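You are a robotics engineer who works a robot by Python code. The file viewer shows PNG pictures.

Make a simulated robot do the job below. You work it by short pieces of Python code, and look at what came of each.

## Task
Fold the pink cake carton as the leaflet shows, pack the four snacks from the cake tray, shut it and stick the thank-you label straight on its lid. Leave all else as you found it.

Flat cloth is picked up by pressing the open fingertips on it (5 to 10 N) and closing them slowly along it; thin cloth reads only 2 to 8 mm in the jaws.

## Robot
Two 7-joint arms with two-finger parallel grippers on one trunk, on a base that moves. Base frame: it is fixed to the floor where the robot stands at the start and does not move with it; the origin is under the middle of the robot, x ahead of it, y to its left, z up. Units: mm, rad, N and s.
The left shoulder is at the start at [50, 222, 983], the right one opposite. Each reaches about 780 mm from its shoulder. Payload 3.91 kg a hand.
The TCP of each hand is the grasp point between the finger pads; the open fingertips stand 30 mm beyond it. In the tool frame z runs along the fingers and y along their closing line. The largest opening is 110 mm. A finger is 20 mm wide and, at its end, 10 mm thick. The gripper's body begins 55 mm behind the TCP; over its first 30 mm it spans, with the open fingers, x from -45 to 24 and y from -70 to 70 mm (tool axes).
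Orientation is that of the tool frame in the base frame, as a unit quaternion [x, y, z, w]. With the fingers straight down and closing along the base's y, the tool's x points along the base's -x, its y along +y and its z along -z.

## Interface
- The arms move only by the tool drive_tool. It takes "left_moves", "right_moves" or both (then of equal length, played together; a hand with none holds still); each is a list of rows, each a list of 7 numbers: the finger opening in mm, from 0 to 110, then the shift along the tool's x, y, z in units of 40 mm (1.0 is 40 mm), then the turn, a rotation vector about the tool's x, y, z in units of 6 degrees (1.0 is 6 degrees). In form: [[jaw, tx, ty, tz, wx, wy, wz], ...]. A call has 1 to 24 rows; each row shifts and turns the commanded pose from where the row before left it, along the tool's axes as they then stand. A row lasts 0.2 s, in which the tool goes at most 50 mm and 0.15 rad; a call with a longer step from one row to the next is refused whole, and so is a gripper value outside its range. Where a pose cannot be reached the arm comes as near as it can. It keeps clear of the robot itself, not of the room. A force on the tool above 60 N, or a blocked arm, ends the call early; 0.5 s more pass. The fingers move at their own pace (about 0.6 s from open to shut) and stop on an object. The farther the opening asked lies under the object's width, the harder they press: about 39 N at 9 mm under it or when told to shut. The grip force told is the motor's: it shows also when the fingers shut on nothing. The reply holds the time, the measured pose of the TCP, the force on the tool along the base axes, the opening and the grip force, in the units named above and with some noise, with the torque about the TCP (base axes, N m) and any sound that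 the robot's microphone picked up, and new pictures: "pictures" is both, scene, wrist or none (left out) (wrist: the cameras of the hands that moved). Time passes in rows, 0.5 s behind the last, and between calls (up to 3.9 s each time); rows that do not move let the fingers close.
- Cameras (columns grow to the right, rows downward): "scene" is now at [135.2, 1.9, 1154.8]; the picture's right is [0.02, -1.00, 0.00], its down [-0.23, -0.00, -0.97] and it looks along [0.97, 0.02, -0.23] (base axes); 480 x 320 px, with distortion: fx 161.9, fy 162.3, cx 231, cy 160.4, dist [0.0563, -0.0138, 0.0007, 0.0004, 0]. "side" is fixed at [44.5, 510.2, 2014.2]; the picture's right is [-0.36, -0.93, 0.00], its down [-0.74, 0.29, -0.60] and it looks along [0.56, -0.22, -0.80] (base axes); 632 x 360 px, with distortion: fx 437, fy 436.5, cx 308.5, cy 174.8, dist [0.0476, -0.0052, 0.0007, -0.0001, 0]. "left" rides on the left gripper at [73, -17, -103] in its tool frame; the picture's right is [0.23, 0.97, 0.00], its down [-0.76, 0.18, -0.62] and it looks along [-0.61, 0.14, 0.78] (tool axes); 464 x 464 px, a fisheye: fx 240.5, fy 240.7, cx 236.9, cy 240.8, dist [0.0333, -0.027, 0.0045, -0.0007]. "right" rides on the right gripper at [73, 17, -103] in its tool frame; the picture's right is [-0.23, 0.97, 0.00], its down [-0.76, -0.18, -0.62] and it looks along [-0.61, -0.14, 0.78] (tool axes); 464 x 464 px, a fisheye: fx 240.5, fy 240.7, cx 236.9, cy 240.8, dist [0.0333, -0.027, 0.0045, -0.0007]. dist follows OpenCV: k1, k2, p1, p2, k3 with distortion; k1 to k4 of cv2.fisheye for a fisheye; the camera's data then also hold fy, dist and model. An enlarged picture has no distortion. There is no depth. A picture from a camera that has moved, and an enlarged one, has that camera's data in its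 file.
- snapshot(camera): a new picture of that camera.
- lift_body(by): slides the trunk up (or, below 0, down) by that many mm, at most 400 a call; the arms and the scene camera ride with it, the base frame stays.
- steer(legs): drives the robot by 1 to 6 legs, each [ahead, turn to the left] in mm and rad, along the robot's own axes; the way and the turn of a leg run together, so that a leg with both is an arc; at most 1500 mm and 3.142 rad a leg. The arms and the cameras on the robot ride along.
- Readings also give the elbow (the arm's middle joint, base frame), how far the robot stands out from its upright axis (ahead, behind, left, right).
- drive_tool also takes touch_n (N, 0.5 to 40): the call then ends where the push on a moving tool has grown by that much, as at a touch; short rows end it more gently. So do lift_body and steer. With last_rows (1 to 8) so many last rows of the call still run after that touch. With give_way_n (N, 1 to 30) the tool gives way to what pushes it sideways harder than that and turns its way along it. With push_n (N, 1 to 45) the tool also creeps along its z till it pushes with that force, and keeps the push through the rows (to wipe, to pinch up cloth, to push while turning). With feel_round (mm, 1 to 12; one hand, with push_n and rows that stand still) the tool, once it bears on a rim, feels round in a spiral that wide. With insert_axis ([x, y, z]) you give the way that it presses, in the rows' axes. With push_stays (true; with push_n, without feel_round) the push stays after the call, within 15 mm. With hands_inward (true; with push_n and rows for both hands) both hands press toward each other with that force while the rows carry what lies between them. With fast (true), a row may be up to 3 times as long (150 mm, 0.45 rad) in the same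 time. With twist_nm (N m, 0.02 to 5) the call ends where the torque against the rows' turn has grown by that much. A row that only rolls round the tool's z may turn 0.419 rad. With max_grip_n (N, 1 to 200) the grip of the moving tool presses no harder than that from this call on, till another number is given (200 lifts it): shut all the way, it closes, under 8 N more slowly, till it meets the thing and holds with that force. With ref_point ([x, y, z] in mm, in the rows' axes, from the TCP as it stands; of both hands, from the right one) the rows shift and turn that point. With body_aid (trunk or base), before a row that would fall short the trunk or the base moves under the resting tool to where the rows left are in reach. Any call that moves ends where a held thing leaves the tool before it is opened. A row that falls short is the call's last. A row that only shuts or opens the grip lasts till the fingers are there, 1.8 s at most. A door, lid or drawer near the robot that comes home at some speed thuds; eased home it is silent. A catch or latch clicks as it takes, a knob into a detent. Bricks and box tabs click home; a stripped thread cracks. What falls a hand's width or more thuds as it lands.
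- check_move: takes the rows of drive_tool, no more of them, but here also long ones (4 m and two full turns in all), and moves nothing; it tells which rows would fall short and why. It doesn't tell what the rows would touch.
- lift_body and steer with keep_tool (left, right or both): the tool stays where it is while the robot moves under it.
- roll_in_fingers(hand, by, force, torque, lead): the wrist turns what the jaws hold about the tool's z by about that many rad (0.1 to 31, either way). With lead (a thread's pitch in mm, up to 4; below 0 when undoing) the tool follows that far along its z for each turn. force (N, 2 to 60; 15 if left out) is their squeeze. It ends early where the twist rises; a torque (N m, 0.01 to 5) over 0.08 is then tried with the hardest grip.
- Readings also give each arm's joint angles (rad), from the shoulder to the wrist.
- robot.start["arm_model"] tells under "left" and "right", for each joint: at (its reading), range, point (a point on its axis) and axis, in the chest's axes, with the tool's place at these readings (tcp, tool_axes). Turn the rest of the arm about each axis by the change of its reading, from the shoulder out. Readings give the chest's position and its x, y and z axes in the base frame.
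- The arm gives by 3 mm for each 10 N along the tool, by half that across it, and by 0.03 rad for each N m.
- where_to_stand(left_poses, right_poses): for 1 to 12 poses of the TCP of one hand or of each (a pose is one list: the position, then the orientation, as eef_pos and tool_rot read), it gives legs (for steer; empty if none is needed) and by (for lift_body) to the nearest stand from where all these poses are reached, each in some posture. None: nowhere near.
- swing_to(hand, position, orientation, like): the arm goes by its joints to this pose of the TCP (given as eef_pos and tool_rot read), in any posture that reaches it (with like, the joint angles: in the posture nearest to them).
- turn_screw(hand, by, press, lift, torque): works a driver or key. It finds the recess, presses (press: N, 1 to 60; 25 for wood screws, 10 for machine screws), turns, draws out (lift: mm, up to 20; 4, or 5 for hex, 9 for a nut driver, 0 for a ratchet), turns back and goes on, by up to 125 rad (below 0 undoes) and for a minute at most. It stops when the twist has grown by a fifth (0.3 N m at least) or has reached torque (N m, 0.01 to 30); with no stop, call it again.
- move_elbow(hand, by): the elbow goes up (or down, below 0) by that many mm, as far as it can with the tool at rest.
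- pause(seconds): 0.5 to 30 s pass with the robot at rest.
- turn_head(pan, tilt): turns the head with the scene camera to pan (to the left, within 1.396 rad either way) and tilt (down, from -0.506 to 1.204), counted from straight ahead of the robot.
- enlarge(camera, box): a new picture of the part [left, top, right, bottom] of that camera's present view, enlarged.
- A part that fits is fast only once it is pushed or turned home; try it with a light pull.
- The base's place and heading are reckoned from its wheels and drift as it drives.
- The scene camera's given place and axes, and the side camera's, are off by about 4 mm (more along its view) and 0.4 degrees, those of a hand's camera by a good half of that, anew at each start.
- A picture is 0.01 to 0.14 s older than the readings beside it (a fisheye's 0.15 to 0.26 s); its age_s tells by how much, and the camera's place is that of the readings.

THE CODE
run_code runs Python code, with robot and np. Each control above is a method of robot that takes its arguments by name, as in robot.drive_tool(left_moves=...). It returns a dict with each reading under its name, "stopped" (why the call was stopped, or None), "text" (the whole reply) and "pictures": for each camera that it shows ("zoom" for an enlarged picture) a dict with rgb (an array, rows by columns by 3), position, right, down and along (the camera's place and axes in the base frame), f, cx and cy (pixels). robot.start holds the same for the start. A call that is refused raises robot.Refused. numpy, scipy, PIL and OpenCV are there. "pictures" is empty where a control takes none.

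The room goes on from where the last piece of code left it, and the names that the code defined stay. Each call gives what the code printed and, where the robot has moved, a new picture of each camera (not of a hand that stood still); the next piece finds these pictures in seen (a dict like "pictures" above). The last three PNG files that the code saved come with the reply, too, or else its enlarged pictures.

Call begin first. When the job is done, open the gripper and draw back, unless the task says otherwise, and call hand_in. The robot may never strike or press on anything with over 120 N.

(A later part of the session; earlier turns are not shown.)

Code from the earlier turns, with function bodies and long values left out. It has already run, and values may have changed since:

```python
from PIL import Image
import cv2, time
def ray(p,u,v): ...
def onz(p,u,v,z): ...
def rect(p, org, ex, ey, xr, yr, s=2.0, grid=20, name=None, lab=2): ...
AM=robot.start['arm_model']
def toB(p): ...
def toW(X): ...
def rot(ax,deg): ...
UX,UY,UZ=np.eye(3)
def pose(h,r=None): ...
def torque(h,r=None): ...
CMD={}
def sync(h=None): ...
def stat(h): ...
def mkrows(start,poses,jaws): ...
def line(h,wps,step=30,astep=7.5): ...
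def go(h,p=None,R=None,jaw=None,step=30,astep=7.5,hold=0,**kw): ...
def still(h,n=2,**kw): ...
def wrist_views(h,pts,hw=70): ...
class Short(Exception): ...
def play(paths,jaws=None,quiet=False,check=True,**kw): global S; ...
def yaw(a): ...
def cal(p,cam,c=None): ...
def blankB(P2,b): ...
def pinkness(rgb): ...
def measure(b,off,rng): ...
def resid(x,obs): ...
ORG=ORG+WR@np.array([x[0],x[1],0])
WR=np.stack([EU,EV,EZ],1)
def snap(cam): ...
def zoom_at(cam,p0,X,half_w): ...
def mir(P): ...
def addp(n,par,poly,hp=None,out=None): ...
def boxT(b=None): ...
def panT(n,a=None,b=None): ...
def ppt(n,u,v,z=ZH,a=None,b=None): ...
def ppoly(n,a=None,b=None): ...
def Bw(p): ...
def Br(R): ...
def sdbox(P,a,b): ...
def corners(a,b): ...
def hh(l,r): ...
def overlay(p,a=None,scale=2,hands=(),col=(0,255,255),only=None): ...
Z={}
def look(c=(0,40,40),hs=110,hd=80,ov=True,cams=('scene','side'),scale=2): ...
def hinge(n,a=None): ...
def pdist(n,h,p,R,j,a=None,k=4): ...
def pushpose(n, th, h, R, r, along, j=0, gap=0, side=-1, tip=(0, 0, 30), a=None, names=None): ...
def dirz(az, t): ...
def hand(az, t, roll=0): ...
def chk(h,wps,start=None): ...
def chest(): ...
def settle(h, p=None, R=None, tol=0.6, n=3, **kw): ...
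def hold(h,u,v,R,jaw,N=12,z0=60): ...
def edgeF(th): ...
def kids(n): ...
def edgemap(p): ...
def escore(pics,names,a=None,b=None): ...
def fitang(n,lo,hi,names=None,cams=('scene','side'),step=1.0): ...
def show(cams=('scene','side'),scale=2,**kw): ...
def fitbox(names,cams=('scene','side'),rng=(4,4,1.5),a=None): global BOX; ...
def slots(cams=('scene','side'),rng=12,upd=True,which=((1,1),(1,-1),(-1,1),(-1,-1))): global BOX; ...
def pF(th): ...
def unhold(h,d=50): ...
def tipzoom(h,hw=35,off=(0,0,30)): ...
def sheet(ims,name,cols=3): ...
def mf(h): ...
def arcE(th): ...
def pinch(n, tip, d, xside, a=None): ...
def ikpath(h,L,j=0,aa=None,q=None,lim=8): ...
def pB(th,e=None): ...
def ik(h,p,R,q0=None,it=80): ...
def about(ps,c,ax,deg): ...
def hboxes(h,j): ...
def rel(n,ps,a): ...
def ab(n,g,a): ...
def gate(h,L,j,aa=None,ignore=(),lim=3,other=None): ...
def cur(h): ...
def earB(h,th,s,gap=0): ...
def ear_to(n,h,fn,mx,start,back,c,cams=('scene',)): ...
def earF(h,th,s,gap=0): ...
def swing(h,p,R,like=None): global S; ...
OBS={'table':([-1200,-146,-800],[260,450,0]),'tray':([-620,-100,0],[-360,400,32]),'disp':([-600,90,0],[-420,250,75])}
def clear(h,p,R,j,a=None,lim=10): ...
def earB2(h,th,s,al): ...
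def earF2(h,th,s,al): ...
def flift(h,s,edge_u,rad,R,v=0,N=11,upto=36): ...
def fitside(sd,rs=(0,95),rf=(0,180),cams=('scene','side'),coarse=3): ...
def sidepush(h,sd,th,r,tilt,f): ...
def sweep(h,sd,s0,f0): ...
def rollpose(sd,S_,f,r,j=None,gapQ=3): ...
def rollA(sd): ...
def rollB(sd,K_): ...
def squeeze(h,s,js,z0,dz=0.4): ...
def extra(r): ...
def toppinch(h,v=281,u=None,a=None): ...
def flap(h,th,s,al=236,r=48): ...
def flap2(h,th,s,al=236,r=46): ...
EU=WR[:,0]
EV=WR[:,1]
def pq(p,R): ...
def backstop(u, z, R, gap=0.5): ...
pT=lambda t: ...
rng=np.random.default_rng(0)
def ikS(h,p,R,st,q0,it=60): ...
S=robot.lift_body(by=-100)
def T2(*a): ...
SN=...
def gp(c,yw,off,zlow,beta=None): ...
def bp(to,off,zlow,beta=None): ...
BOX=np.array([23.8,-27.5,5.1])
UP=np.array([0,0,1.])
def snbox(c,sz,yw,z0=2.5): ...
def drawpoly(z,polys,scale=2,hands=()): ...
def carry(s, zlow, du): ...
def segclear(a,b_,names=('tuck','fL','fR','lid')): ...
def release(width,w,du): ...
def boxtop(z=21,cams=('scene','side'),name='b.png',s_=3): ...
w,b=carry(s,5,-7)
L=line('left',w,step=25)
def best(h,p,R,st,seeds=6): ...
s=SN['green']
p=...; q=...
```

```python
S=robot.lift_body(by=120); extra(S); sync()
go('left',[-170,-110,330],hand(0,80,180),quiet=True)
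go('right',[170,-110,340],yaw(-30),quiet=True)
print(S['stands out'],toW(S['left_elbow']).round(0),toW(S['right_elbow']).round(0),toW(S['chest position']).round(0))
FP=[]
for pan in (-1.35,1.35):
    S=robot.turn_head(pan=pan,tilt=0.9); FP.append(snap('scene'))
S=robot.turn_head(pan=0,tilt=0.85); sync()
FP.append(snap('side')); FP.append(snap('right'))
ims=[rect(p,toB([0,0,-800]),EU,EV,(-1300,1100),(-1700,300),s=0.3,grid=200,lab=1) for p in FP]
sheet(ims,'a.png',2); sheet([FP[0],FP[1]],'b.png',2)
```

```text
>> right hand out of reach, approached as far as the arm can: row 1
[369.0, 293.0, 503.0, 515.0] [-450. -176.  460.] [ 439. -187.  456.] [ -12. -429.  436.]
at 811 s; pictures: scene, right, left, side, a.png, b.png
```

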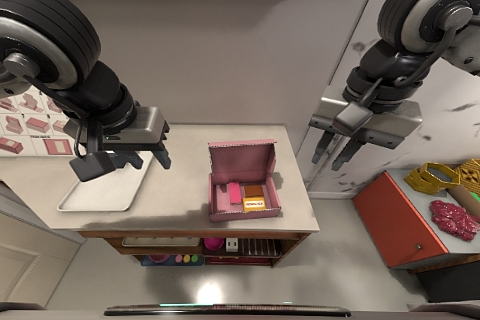

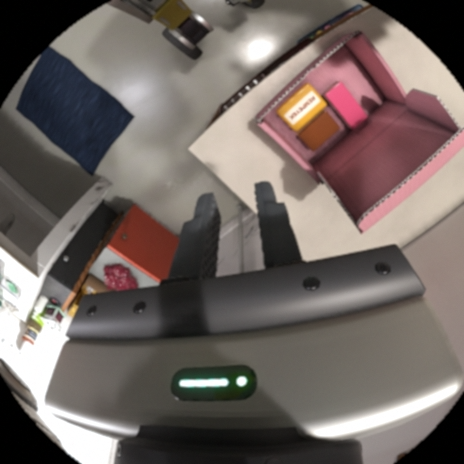

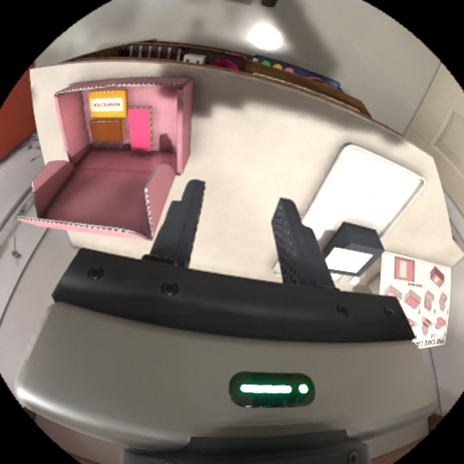

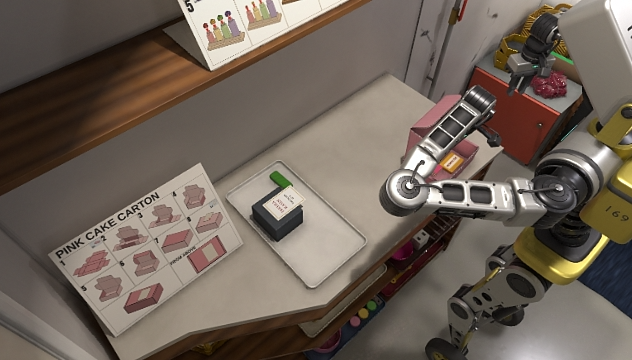

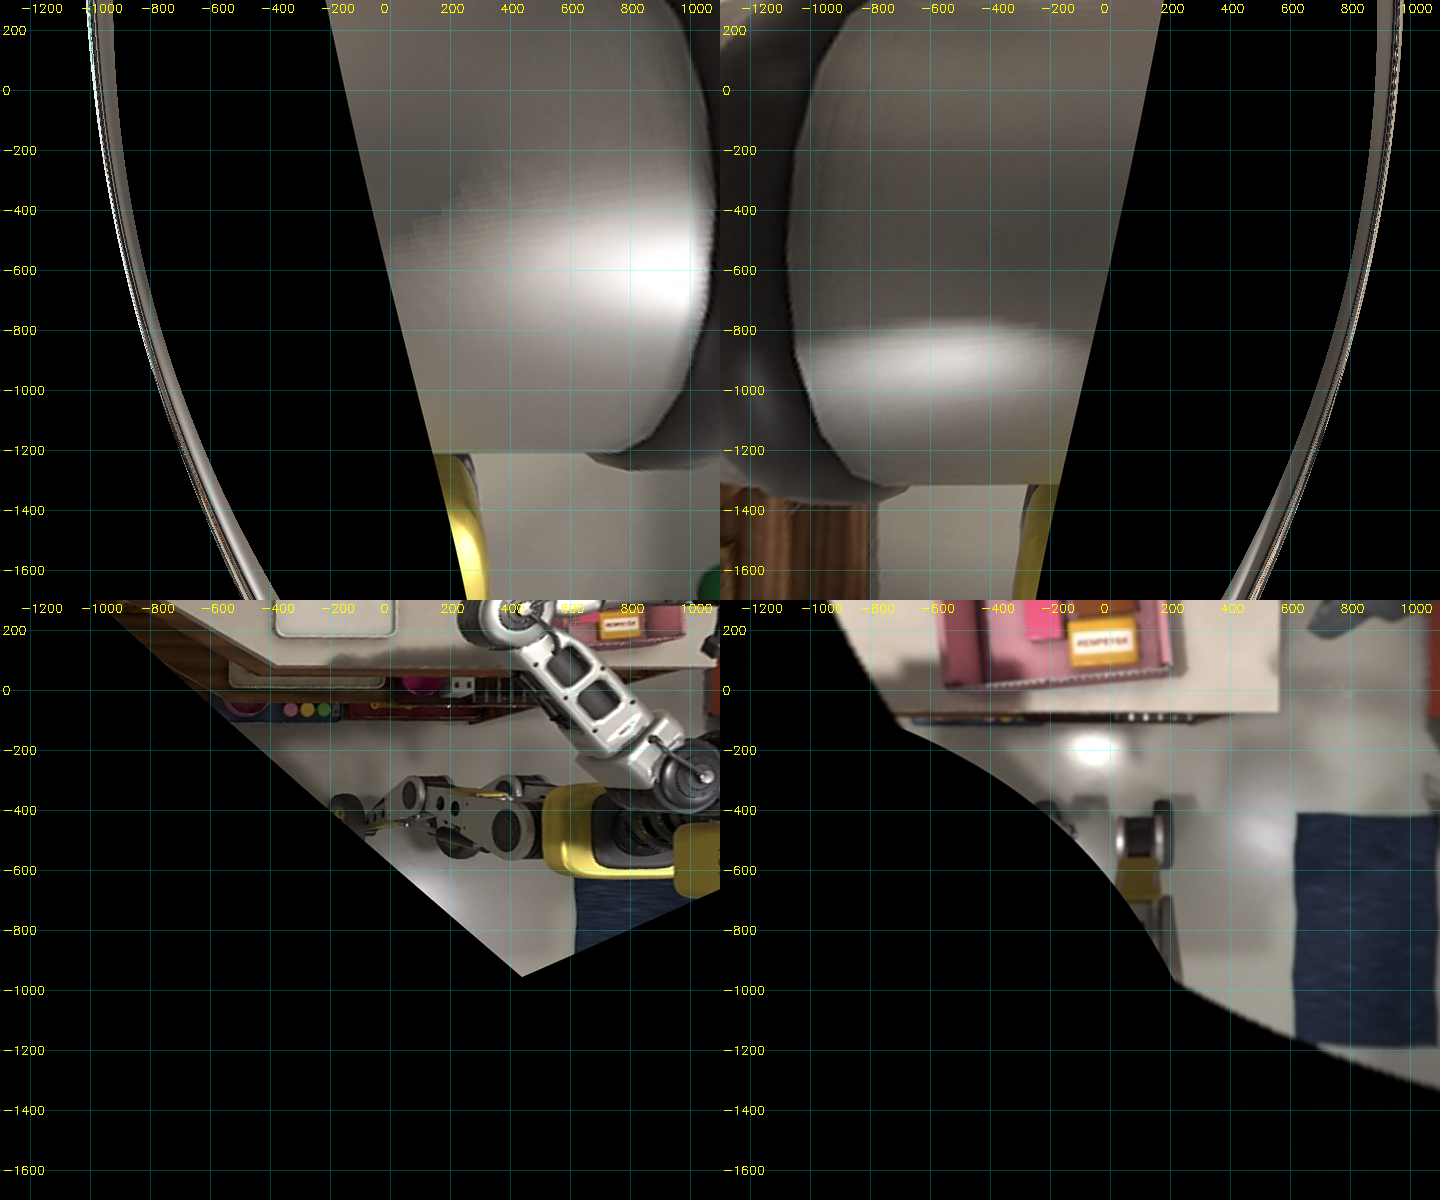

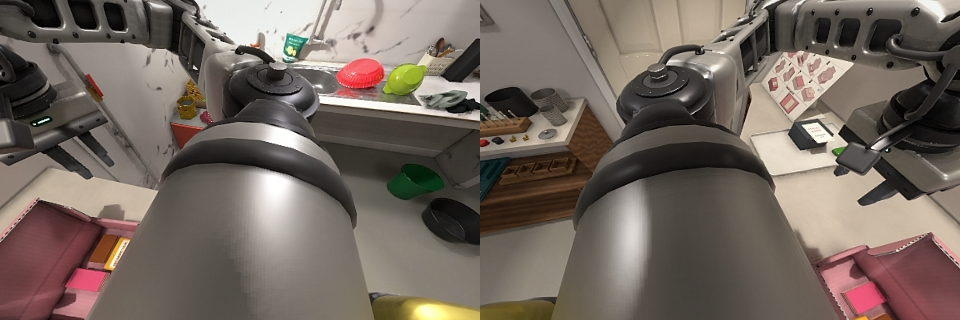

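```python
def onu(p,x,y,u):
    o,d=ray(p,x,y); o=toW(o); d=d@WR; return (o+d*(u-o[0])/d[0]).round(0)
ps=snap('side')
print('knee at chest 310',[onu(ps,x,y,u) for x,y,u in ((428,292,-150),(428,292,-110),(440,284,-110))])
zk=cal(robot.enlarge(camera='side',box=[420,215,632,360])['pictures']['zoom'],'side')
rect(zk,toB([-130,0,0]),-EV,np.array([0,0,1.]),(50,750),(-820,150),s=1,grid=50,name='a.png')
s=SN['green']
for st in [(-12,-380,0,330),(-12,-360,0,330),(-12,-360,0,280),(-12,-340,0,330),(-12,-380,-15,300),(-80,-380,-15,300),(-120,-400,-25,300)]:
    print(st)
    g=gp(s['c'],s['yaw'],20,6)
    for k,(p,R) in {'g':g,'gup':(g[0]+[30,0,50],g[1]),'b':bp((-68,-10),20,5),'bup':(Bw([-190,-35,140]),bp((-68,-10),20,5)[1])}.items():
        q,e,el,wr=ikS('left',p,R,st,S['left_joint angles']); print('  ',k,round(e,3),q.round(2),el.round(0),segclear(el,wr) if k=='b' else '')
```

```text
knee at chest 310 [array([-150., -245., -433.]), array([-110., -234., -515.]), array([-110., -260., -392.])]
(-12, -380, 0, 330)
   g 0.122 [ 1.37  0.71 -1.59  0.77 -1.69  1.06 -2.92] [-409.  -90.  303.] 
   gup 0.042 [ 1.51  0.68 -1.69  0.81 -1.57  1.15 -2.92] [-405.  -86.  312.] 
   b 0.0 [ 1.31  0.34 -1.77  2.17 -2.17  1.58 -1.17] [-315.  -53.  253.] {'tuck': 114.0, 'fL': 102.0, 'fR': 203.0, 'lid': 157.0}
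   bup 0.092 [ 1.65  0.81 -1.67  2.43 -1.77  1.56 -1.42] [-437. -112.  344.] 
(-12, -360, 0, 330)
   g 0.062 [ 1.43  0.75 -1.73  0.87 -1.57  1.03 -2.92] [-424.  -82.  294.] 
   gup 0.002 [ 1.4   0.74 -1.45  0.91 -1.73  1.24 -2.92] [-421.  -81.  293.] 
   b 0.001 [ 1.31  0.32 -1.79  2.22 -2.19  1.61 -1.1 ] [-309.  -32.  251.] {'tuck': 108.0, 'fL': 98.0, 'fR': 203.0, 'lid': 150.0}
   bup 0.159 [ 1.75  0.77 -1.76  2.43 -1.69  1.51 -1.38] [-426.  -85.  366.] 
(-12, -360, 0, 280)
   g 0.05 [ 1.52  0.79 -1.71  0.91 -1.57  1.13 -2.92] [-431.  -86.  266.] 
   gup 0.0 [ 1.48  0.76 -1.41  0.94 -1.74  1.35 -2.92] [-424.  -81.  262.] 
   b 0.0 [ 1.43  0.32 -1.7   2.28 -2.02  1.65 -1.08] [-308.  -24.  237.] {'tuck': 107.0, 'fL': 95.0, 'fR': 203.0, 'lid': 147.0}
   bup 0.141 [ 1.89  0.79 -1.66  2.43 -1.48  1.56 -1.41] [-431.  -97.  348.] 
(-12, -340, 0, 330)
   g 0.022 [ 1.43  0.82 -1.73  0.96 -1.57  1.04 -2.92] [-438.  -75.  296.] 
   gup 0.002 [ 1.39  0.83 -1.45  1.07 -1.75  1.25 -2.85] [-441.  -78.  293.] 
   b 0.001 [ 1.31  0.29 -1.82  2.27 -2.2   1.63 -1.03] [-302.  -11.  249.] {'tuck': 103.0, 'fL': 92.0, 'fR': 203.0, 'lid': 142.0}
   bup 0.226 [ 1.84  0.71 -1.85  2.43 -1.62  1.46 -1.33] [-413.  -58.  388.] 
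(-12, -380, -15, 300)
   g 0.025 [ 1.45  1.18 -1.68  1.06 -1.57  1.09 -2.92] [-438.  -79.  282.] 
   gup 0.0 [ 1.41  1.18 -1.44  1.14 -1.69  1.28 -2.86] [-438.  -79.  282.] 
   b 0.0 [ 1.36  0.6  -1.73  2.41 -2.11  1.67 -0.96] [-294.    7.  242.] {'tuck': 98.0, 'fL': 87.0, 'fR': 203.0, 'lid': 133.0}
   bup 0.3 [ 2.03  1.05 -1.9   2.43 -1.44  1.55 -1.44] [-416.  -65.  366.] 
(-80, -380, -15, 300)
   g 0.002 [ 1.33  1.13 -1.48  1.19 -1.72  1.17 -2.74] [-497.  -70.  267.] 
   gup 0.0 [ 1.42  1.12 -1.44  1.28 -1.75  1.31 -2.66] [-493.  -65.  280.] 
   b 0.001 [ 1.38  0.35 -1.72  2.2  -2.05  1.67 -0.92] [-288.   18.  243.] {'tuck': 94.0, 'fL': 84.0, 'fR': 203.0, 'lid': 128.0}
   bup 0.174 [ 1.89  0.73 -1.75  2.43 -1.51  1.57 -1.1 ] [-401.  -10.  370.] 
(-120, -400, -25, 300)
   g 0.002 [ 1.33  1.33 -1.53  1.31 -1.7   1.14 -2.64] [-520.  -60.  279.] 
   gup 0.0 [ 1.41  1.31 -1.46  1.38 -1.74  1.3  -2.57] [-516.  -55.  287.] 
   b 0.001 [ 1.38  0.43 -1.69  2.17 -2.03  1.68 -0.86] [-281.   32.  244.] {'tuck': 89.0, 'fL': 80.0, 'fR': 203.0, 'lid': 121.0}
   bup 0.163 [ 1.87  0.79 -1.75  2.43 -1.51  1.62 -0.98] [-388.   17.  363.]
at 811 s; pictures: a.png
```

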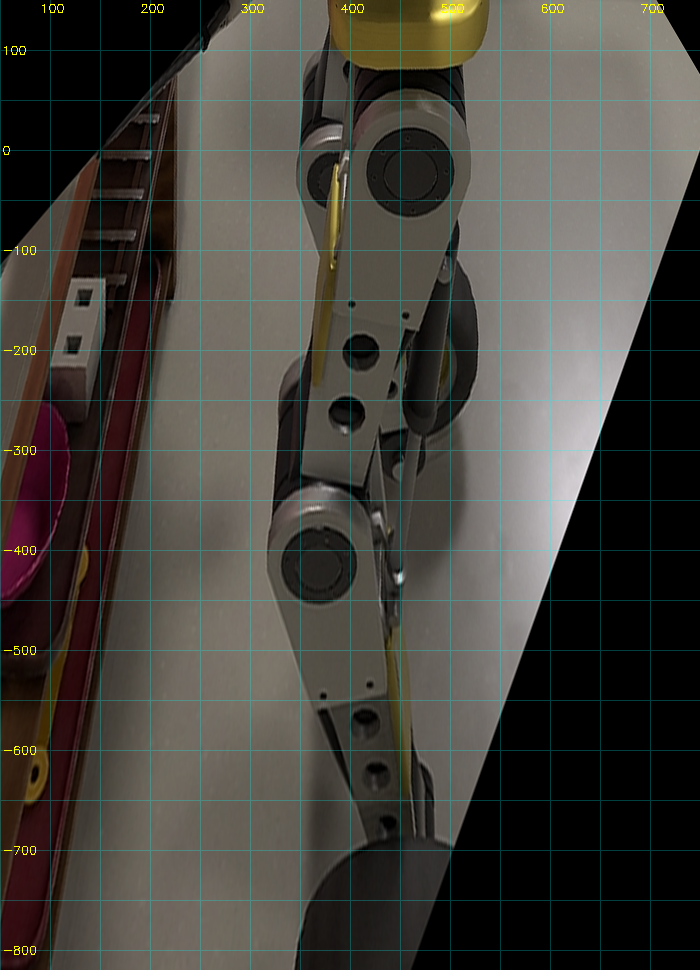

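```python
st=(-250,-470,-45,330)
for k,(p,R) in {'g':g,'gup':(g[0]+[30,0,50],g[1]),'b':bp((-68,-10),20,5),'bup':(Bw([-190,-15,140]),bp((-68,-10),20,5)[1]),'bup2':(Bw([-60,-40,140]),bp((-68,-10),20,5)[1])}.items():
    q,e,el,wr=ikS('left',p,R,st,S['left_joint angles']); print('  ',k,round(e,3),q.round(2),el.round(0),segclear(el,wr) if k[0]=='b' else '')
ORG0,WR0=ORG.copy(),WR.copy(); SIDE0=robot.snapshot(camera='side')['pictures']['side']
def stance():
    x,y,hd=S['robot x, y, heading']; p=toW([x,y,0]); return p[0],p[1],np.degrees(hd)-np.degrees(np.arctan2(WR[1,1],WR[0,1]))
def drive(legs):
    global S
    S=robot.steer(legs=[[float(a),float(np.radians(b_))] for a,b_ in legs]); extra(S); sync(); print('stance',np.round(stance(),1),S['stopped'])
print(stance())
drive([(-20,0),(0,-85.2)])
```

```text
g 0.003 [ 1.31  1.48 -1.66  1.25 -1.65  1.02 -2.48] [-548.  -37.  316.] 
   gup 0.0 [ 1.38  1.47 -1.55  1.32 -1.72  1.19 -2.42] [-545.  -35.  321.] 
   b 0.0 [ 1.32  0.57 -1.64  1.84 -2.04  1.59 -0.96] [-294.    3.  264.] {'tuck': 97.0, 'fL': 90.0, 'fR': 203.0, 'lid': 136.0}
   bup 0.0 [ 1.51  1.01 -1.53  2.32 -1.82  1.73 -0.98] [-420.   17.  320.] {'tuck': 160.0, 'fL': 183.0, 'fR': 329.0, 'lid': 206.0}
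   bup2 0.0 [ 1.53  0.56 -1.55  1.88 -1.82  1.74 -0.97] [-286.    8.  320.] {'tuck': 117.0, 'fL': 150.0, 'fR': 235.0, 'lid': 166.0}
(np.float64(-11.380909008245705), np.float64(-428.458714060661), np.float64(0.06941736783439723))
stance [ -11.1 -448.7  -84.3] None
at 816 s; pictures: scene, right, left, side
```

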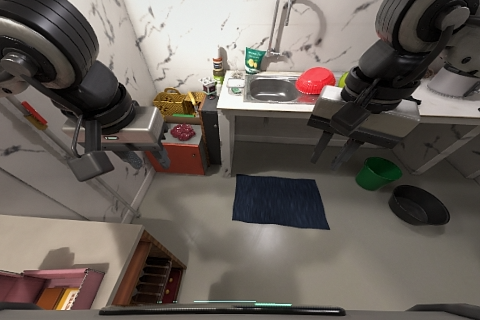

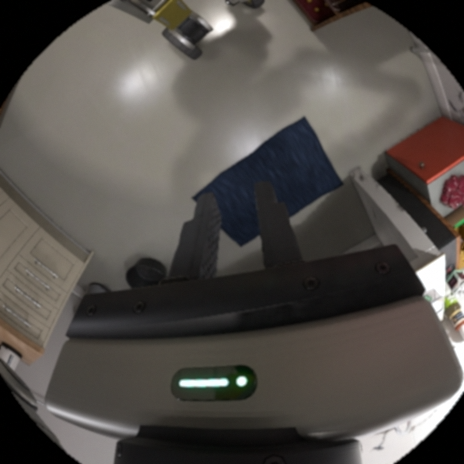

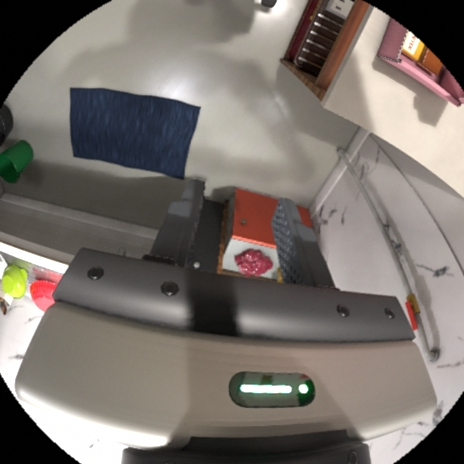

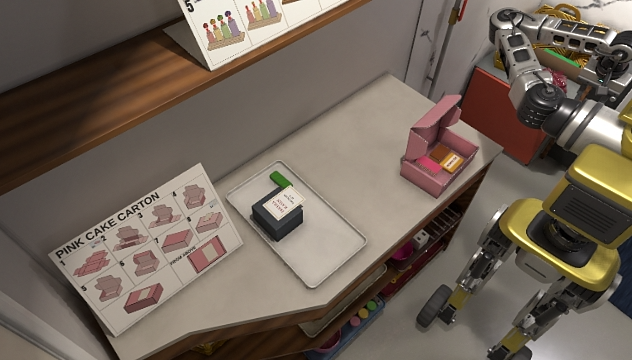

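```python
drive([(-240,0),(0,39.3)])
S=robot.turn_head(pan=0.45,tilt=0.8); sync()
print(robot.snapshot(camera='side')['pictures']['side']['position'],SIDE0['position'])
look((20,0,100),90,90)
```

```text
stance [-251.5 -468.   -45.7] None
[  44.6  510.2 2014.2] [  44.5  510.2 2014.2]
at 821 s; pictures: scene, right, left, side, a.png, b.png
```

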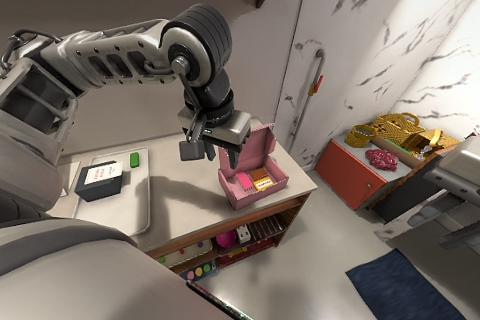

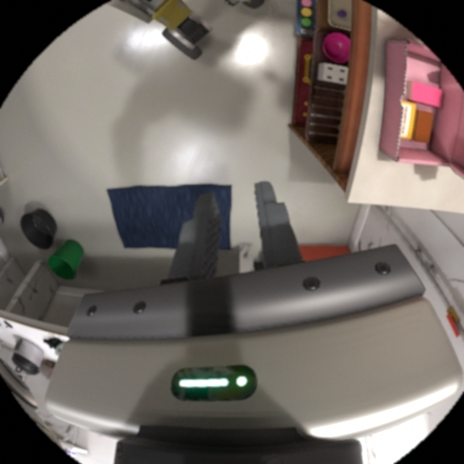

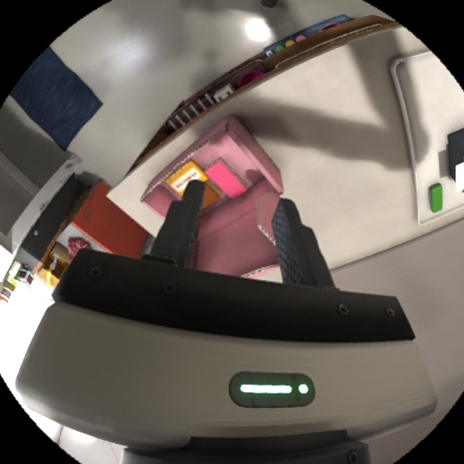

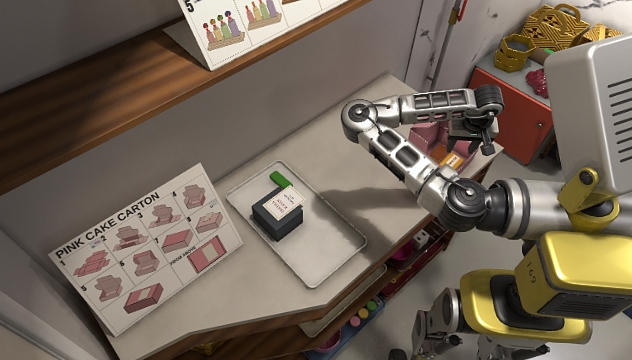

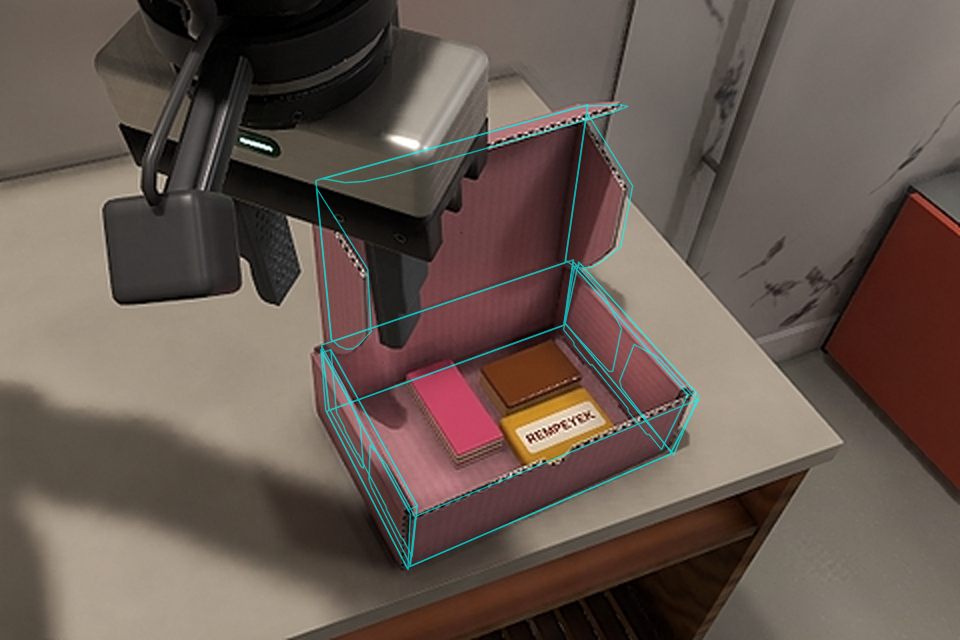

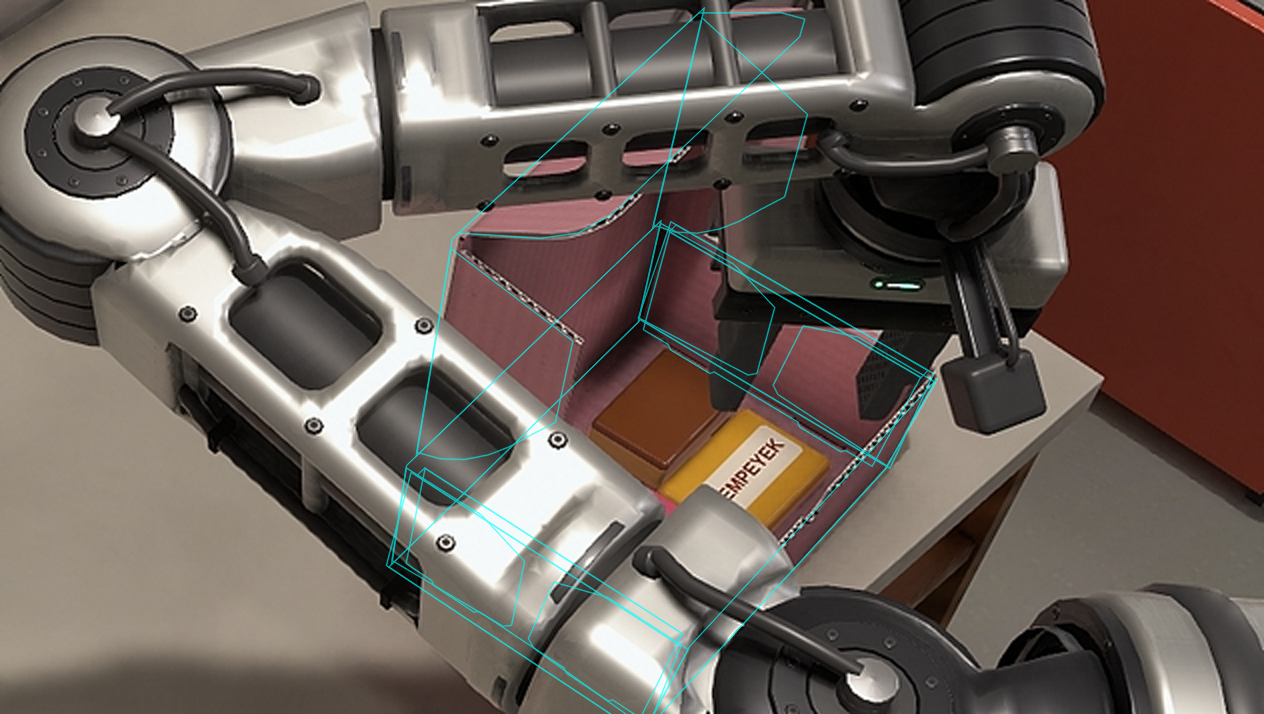

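```python
stat('left'); stat('right')
s=SN['green']; s['off']=18; g=gp(s['c'],s['yaw'],s['off'],6.5)
play({'left':line('left',[([-200,30,340],hand(-20,78,180)),([-300,120,300],g[1])])},{'left':56})
S=robot.lift_body(by=-105); extra(S); sync(); stat('left'); print(toW(S['chest position']).round(0))
w=[(g[0]+[30,0,110],g[1]),(g[0]+UP*55,g[1])]
L=line('left',w,step=25); gate('left',L+[g],56)
play({'left':L}); settle('left',g[0]+UP*45,g[1],n=1)
z=tipzoom('left',150,(20,0,45)); ZG=z
LAB=np.array([[-443.7,214.5,80],[-442.9,138.3,80],[-557.1,136.3,80],[-558.4,212.6,80]])
Image.fromarray(drawpoly(z,[snbox(s['c'],s['sz'],s['yaw']),LAB],hands=[('left',*cur('left'))])).save('a.png')
```

```text
L p=[-131.  -137.7  329.7] z=[ 0.13  0.12 -0.98] x=[-0.71 -0.68 -0.18] F=[ 0.1 -1.2 -0.5] T=[-0.    0.02  0.  ] open=45.7 g=0.0 q=[ 1.67  0.87 -1.33  2.37 -1.48  1.73 -1.65]
R p=[ 109.2 -381.6  340.9] z=[ 0.  0. -1.] x=[-0.97 -0.24  0.  ] F=[0.6 0.1 0.4] T=[-0.01  0.    0.01] open=24.3 g=0.0 q=[ 1.64  0.94 -1.27  2.25 -1.31  1.82 -1.27]
L p=[-299.7  121.8  299.7] z=[-0.01  0.26 -0.97] x=[ 0.04 -0.96 -0.26] F=[0.  0.1 0. ] T=[ 0.01 -0.01  0.01] open=55.7 g=0.1 q=[ 1.48  1.55 -1.32  1.96 -1.76  1.63 -1.92]
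L p=[-299.6  121.   195. ] z=[-0.01  0.26 -0.97] x=[ 0.04 -0.96 -0.26] F=[ 0.3  0.2 -0.4] T=[-0.04 -0.01  0.02] open=55.7 g=0.0 q=[ 1.47  1.55 -1.32  1.96 -1.76  1.62 -1.91]
[-249. -471.  334.]
clear {'disp': (-0.9, 'fin+', 10), 'table': (6.5, 'tip+', 10), 'tray': (6.0, 'tip+', 10), 'label': (4.6, 'bar', 10)}
L p=[-426.7  256.    92.1] z=[-0.01  0.26 -0.97] x=[ 0.04 -0.96 -0.26] F=[-0.   0.4  0.2] T=[ 0.02 -0.02  0.  ] open=55.7 g=0.0 q=[ 1.23  1.54 -1.42  1.29 -1.69  1.17 -2.5 ]
L p=[-426.8  257.5   82.3] z=[-0.01  0.26 -0.97] x=[ 0.04 -0.96 -0.26] F=[ 1.  -0.5  0.2] T=[-0.04  0.   -0.01] open=55.7 g=0.1 q=[ 1.21  1.53 -1.43  1.28 -1.68  1.15 -2.5 ]
at 829 s; pictures: scene, right, left, side, a.png
```

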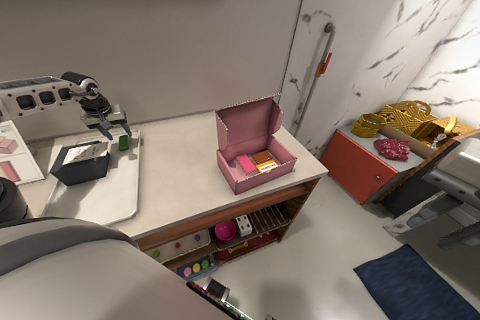

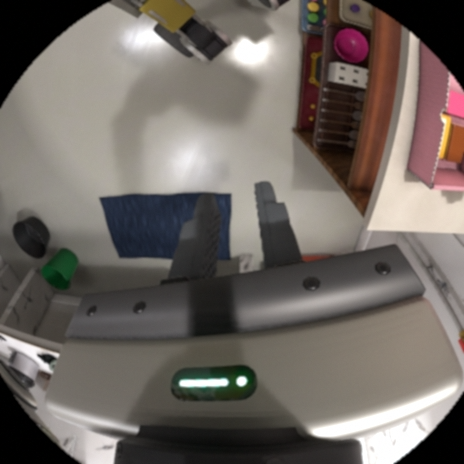

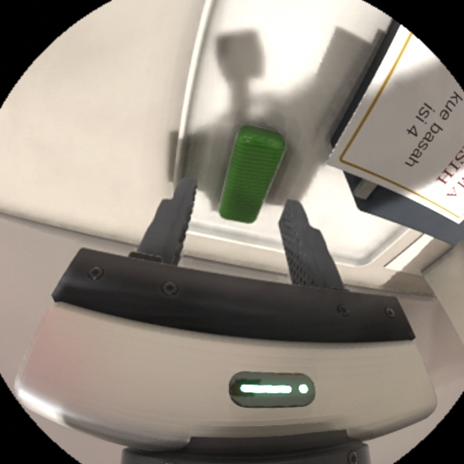

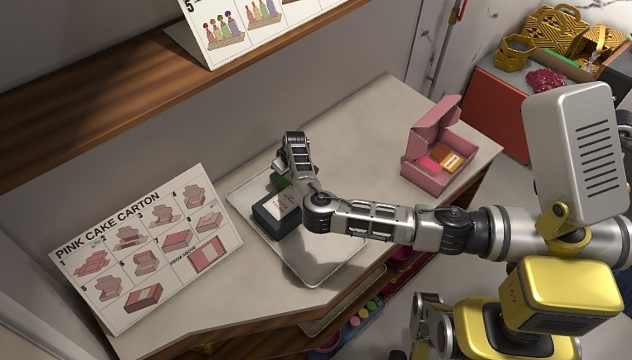

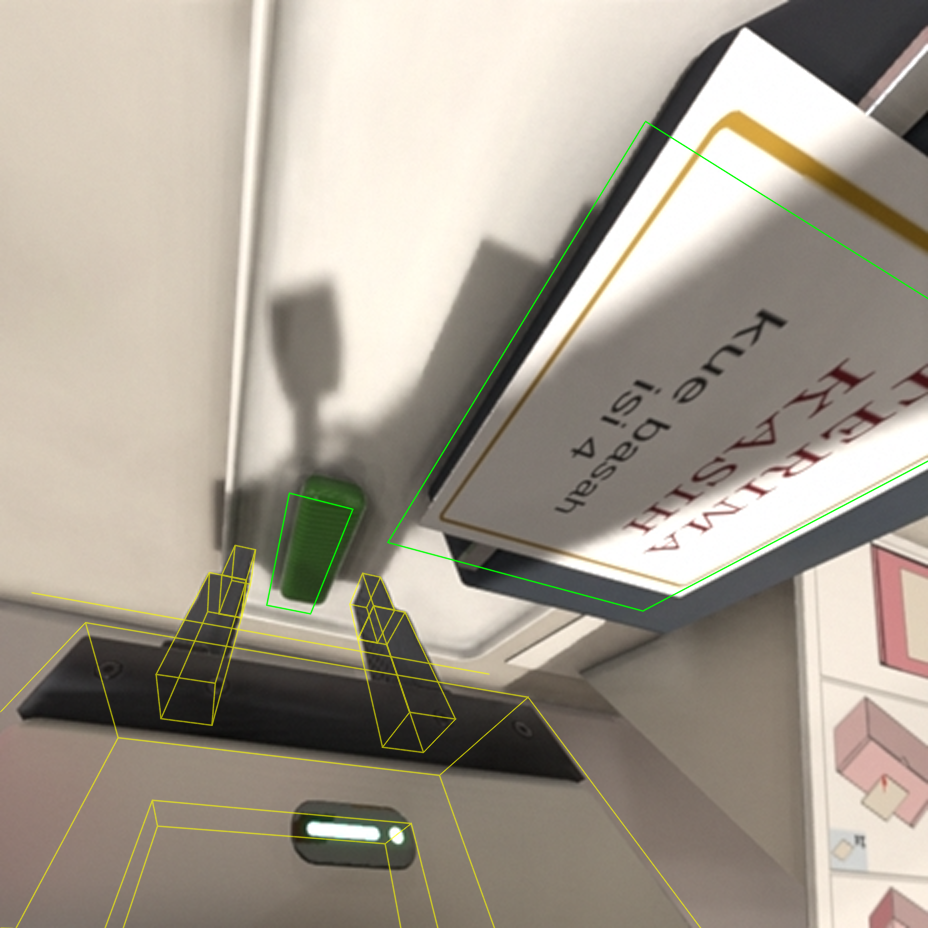

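```python
from scipy.optimize import least_squares
_cal=cal if '_cal' not in globals() else _cal
def cal(p,cam,c=None):
    q=_cal(p,cam,c)
    if cam=='side':
        M=WR@WR0.T; q['position']=ORG+M@(q['position']-ORG0)
        for k in ('right','down','along'): q[k]=M@q[k]
    return q
def setframe(d,base=None):
    # true W point X appears in the present W at rot(d[2])@X+d[:2]
    global ORG,WR,EU,EV
    o,R=base or (ORG,WR); ORG=o+R@np.array([d[0],d[1],0.]); WR=R@rot(UZ,d[2]); EU,EV=WR[:,0],WR[:,1]
obs=[toW(onz(ZG,(x+.5)/2-.5,(y+.5)/2-.5,ORG[2]+80)) for x,y in ((418,526),(744,28),(680,597))]
tru=[LAB[0],LAB[1],LAB[3]]
print(np.round(np.array(obs)-tru,1))
look((20,0,80),80,90,cams=('scene',)); b0=BOX.copy()
fitbox(['F','SR','SL','TR','TL','floor','lid','tuck','fR','fL'],cams=('scene',),rng=(8,8,2)); b1=BOX.copy(); BOX=b0
obs2=obs[:2]+[np.array([b1[0],b1[1],0])]*2; tru2=tru[:2]+[np.array([b0[0],b0[1],0])]*2
r=least_squares(lambda d: np.concatenate([(rot(UZ,d[2])@t)[:2]+d[:2]-o[:2] for o,t in zip(obs2,tru2)]),[0,0,0]); print(r.x.round(2),r.fun.round(1))
setframe(r.x); sync(); stat('left')
Image.fromarray(drawpoly(ZG,[snbox(s['c'],s['sz'],s['yaw']),LAB],hands=[('left',*cur('left'))])).save('c.png')
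look((20,0,80),80,90)
```

```text
[[ -6.3  -8.7   0. ]
 [ -4.9  -7.5   0. ]
 [ -3.8 -10.    0. ]]
BOX [ 17.8 -29.5   5.6] 0.617
[-5.01 -2.78  0.62] [-1.   1.1 -1.6 -0.1  1.3 -0.5  1.3 -0.5]
L p=[-418.9  264.9   82.3] z=[-0.01  0.26 -0.97] x=[ 0.03 -0.97 -0.26] F=[ 1.  -0.5  0.2] T=[-0.04  0.01 -0.01] open=55.7 g=0.1 q=[ 1.21  1.53 -1.43  1.28 -1.68  1.15 -2.5 ]
at 829 s; pictures: c.png, a.png, b.png
```

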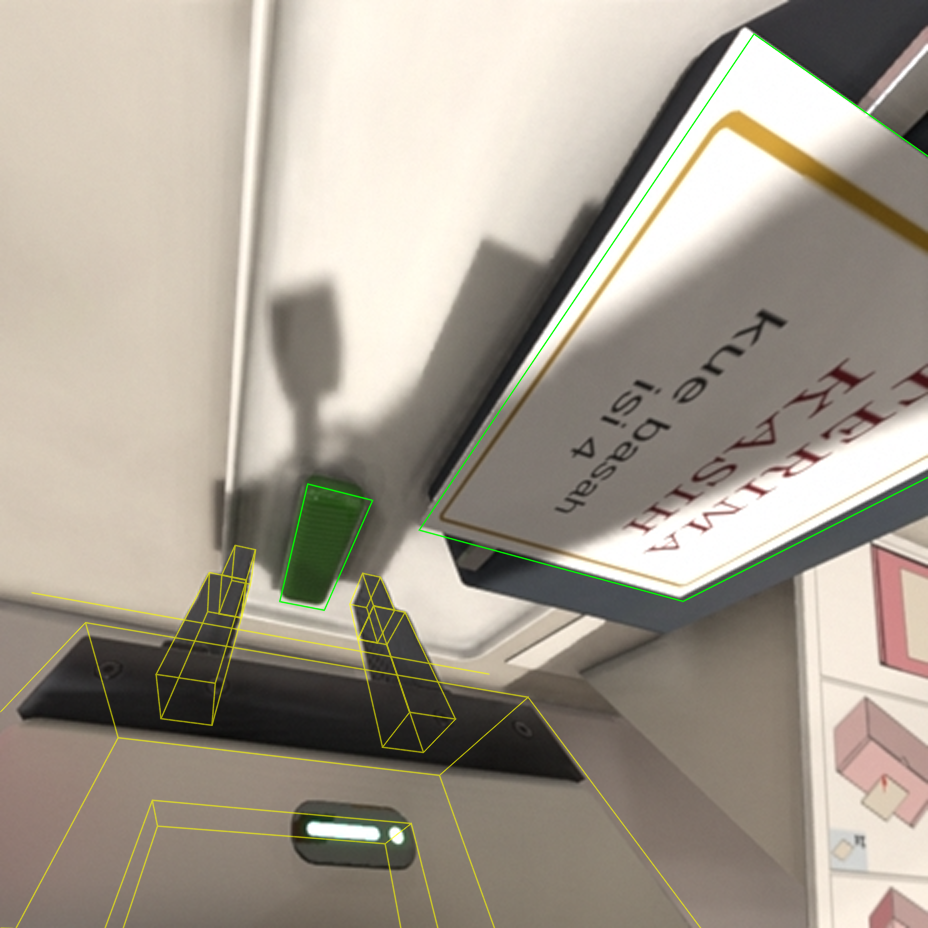

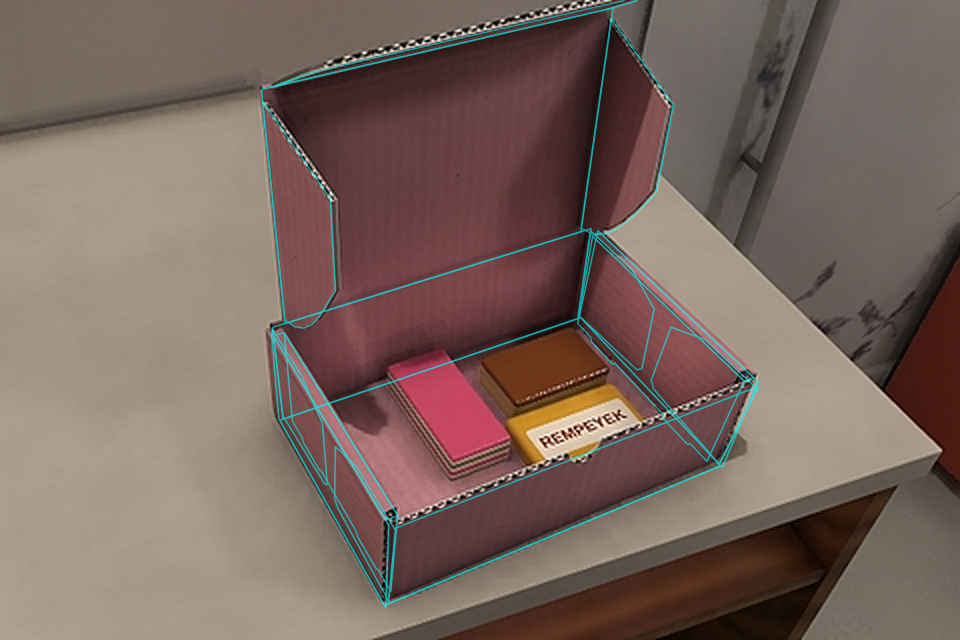

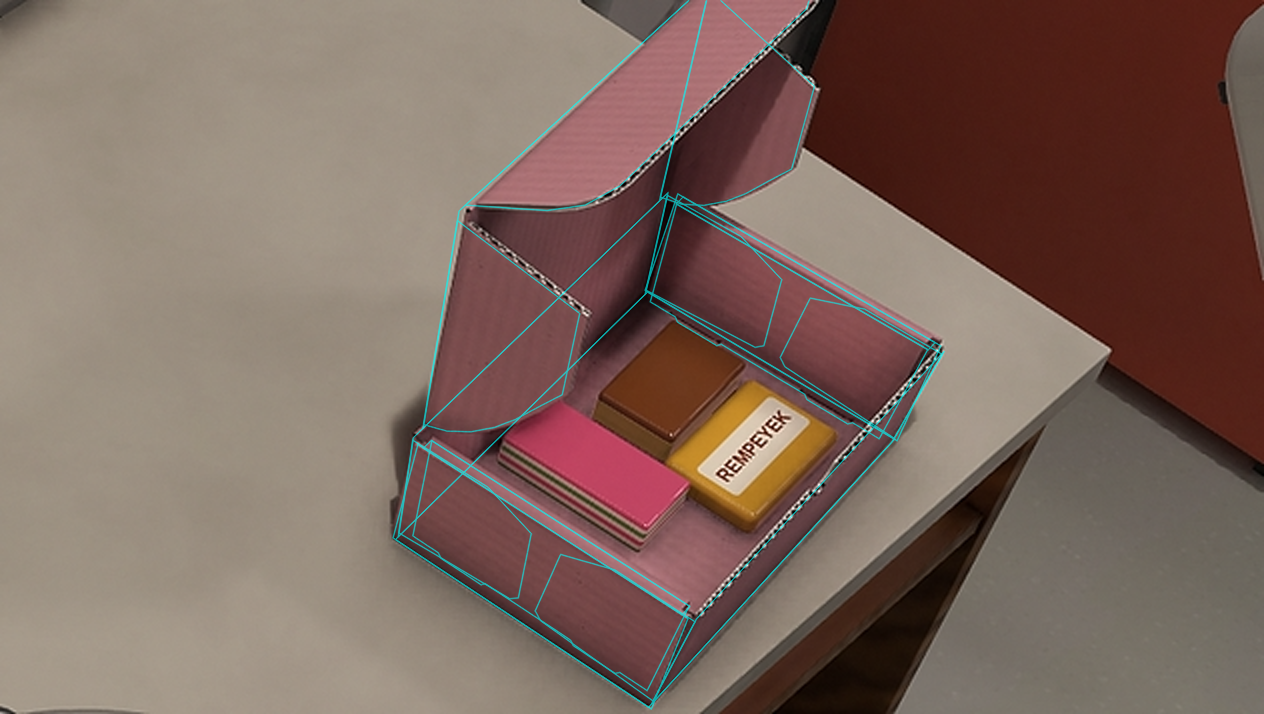

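```python
_hb=hboxes if '_hb' not in globals() else _hb
def hboxes(h,j): return _hb(h,j)+[('rail',np.array([-24.,-70,-68]),np.array([24.,70,-55]))]
OBS['disp']=([-585,115,0],[-474,236,79]); OBS['peel']=([-476,125,70],[-467,226,80])
BETA=10
s['c']=(-426.5,282.5); s['off']=16; s['sz']=(31,88,20); g=gp(s['c'],s['yaw'],s['off'],7)
print(clear('left',*g,46,None,15))
play({'left':line('left',[(g[0]+UP*32,g[1])],step=8)+[(g[0]+UP*32,g[1])]*2},{'left':46},quiet=True); settle('left',g[0]+UP*28,g[1],n=1)
z=tipzoom('left',80,(0,0,45))
Image.fromarray(drawpoly(z,[snbox(s['c'],s['sz'],s['yaw'],-5)],hands=[('left',*cur('left'))])).save('a.png')
```

```text
{'table': (7.0, 'tip+'), 'tray': (6.5, 'tip+'), 'disp': (9.3, 'rail'), 'label': (12.5, 'rail'), 'peel': (9.7, 'bar')}
  >> lFm [0.05 0.17 0.24] | rFm [-0.01  0.11 -0.09]
L p=[-426.5  261.9   65.6] z=[-0.01  0.18 -0.98] x=[ 0.04 -0.98 -0.18] F=[-0.7  0.3  0.6] T=[-0.02  0.02 -0.04] open=46.6 g=0.2 q=[ 1.19  1.49 -1.43  1.18 -1.6   1.18 -2.58]
at 832 s; pictures: scene, left, side, a.png
```

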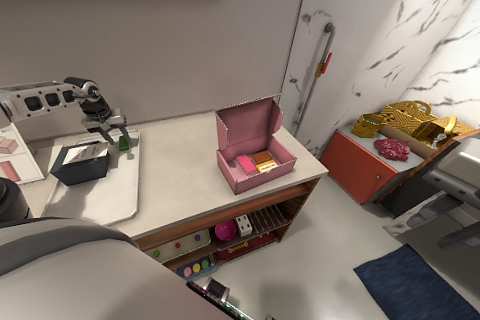

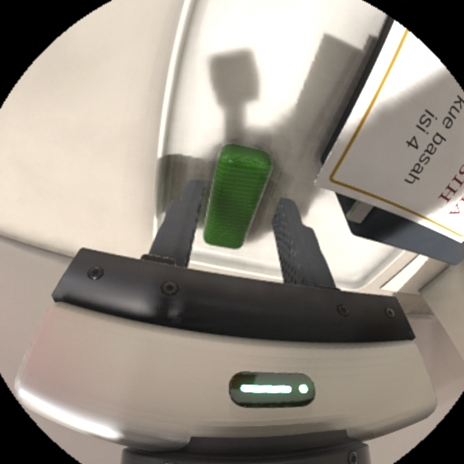

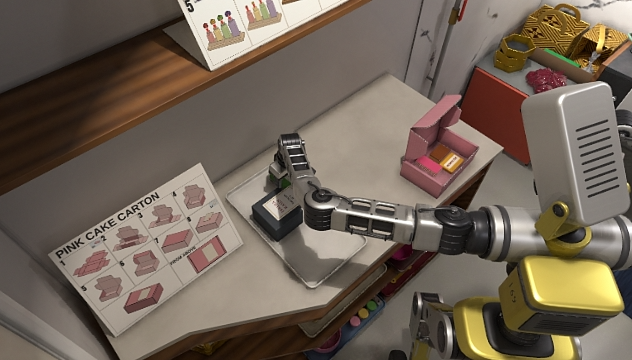

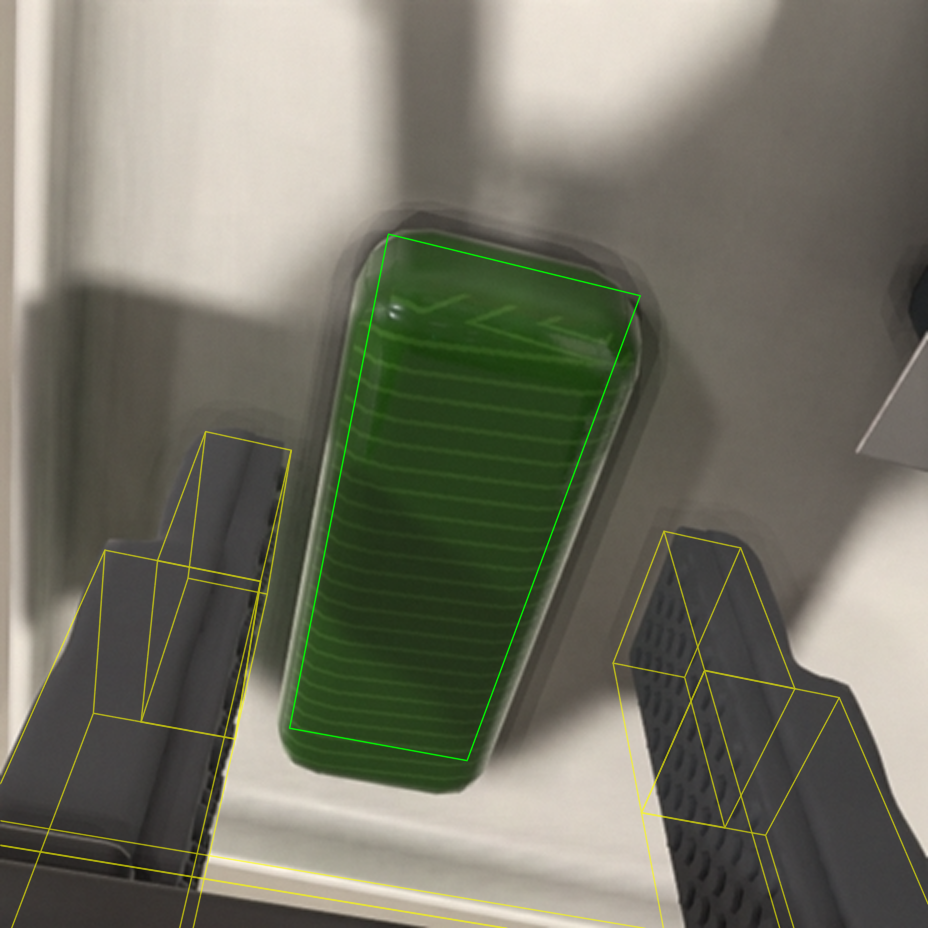

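```python
s['c']=(-426.3,284); s['off']=17.5; s['sz']=(35,90,20); g=gp(s['c'],s['yaw'],s['off'],7)
go('left',g[0],g[1],step=3,touch_n=4); print('tip z',pose('left')[0][2]-g[0][2]+7)
if not S['stopped']:
    play({'left':[CMD['left']]*12},{'left':0},max_grip_n=6); WG=S['left_opening']
    sync(); p,R=CMD['left']
    go('left',p+UP*8,step=4,quiet=True); go('left',p+UP*30+[8,4,0],step=10,hold=3); print('weight',mf('left'))
    z=tipzoom('left',90,(0,0,30)); Image.fromarray(cv2.resize(z['rgb'],None,fx=2,fy=2)).save('a.png')
```

```text
L p=[-424.9  262.1   39.2] z=[-0.01  0.18 -0.98] x=[ 0.04 -0.98 -0.18] F=[-0.2  1.1  0. ] T=[-0.01  0.01 -0.01] open=46.6 g=0.0 q=[ 1.13  1.46 -1.46  1.15 -1.58  1.11 -2.58]
tip z 7.919285632964389
  >> lFm [-0.08  0.13  0.1 ] | rFm [ 0.08 -0.06 -0.1 ]
L p=[-424.8  261.    38.9] z=[-0.01  0.17 -0.99] x=[ 0.04 -0.99 -0.17] F=[-0.4 -0.3 -0.5] T=[0.01 0.04 0.02] open=35.3 g=8.3 q=[ 1.14  1.45 -1.46  1.14 -1.58  1.12 -2.58]
  >> lFm [-0.05  0.13 -0.47] | rFm [ 0.14 -0.08 -0.36]
L p=[-416.6  264.3   69.3] z=[-0.01  0.17 -0.99] x=[ 0.04 -0.99 -0.17] F=[ 0.1 -0.1 -1.4] T=[ 0.02 -0.02  0.01] open=35.3 g=7.9 q=[ 1.19  1.45 -1.41  1.15 -1.62  1.22 -2.57]
weight [-0.05  0.13 -0.47]
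at 840 s; pictures: scene, left, side, a.png
```

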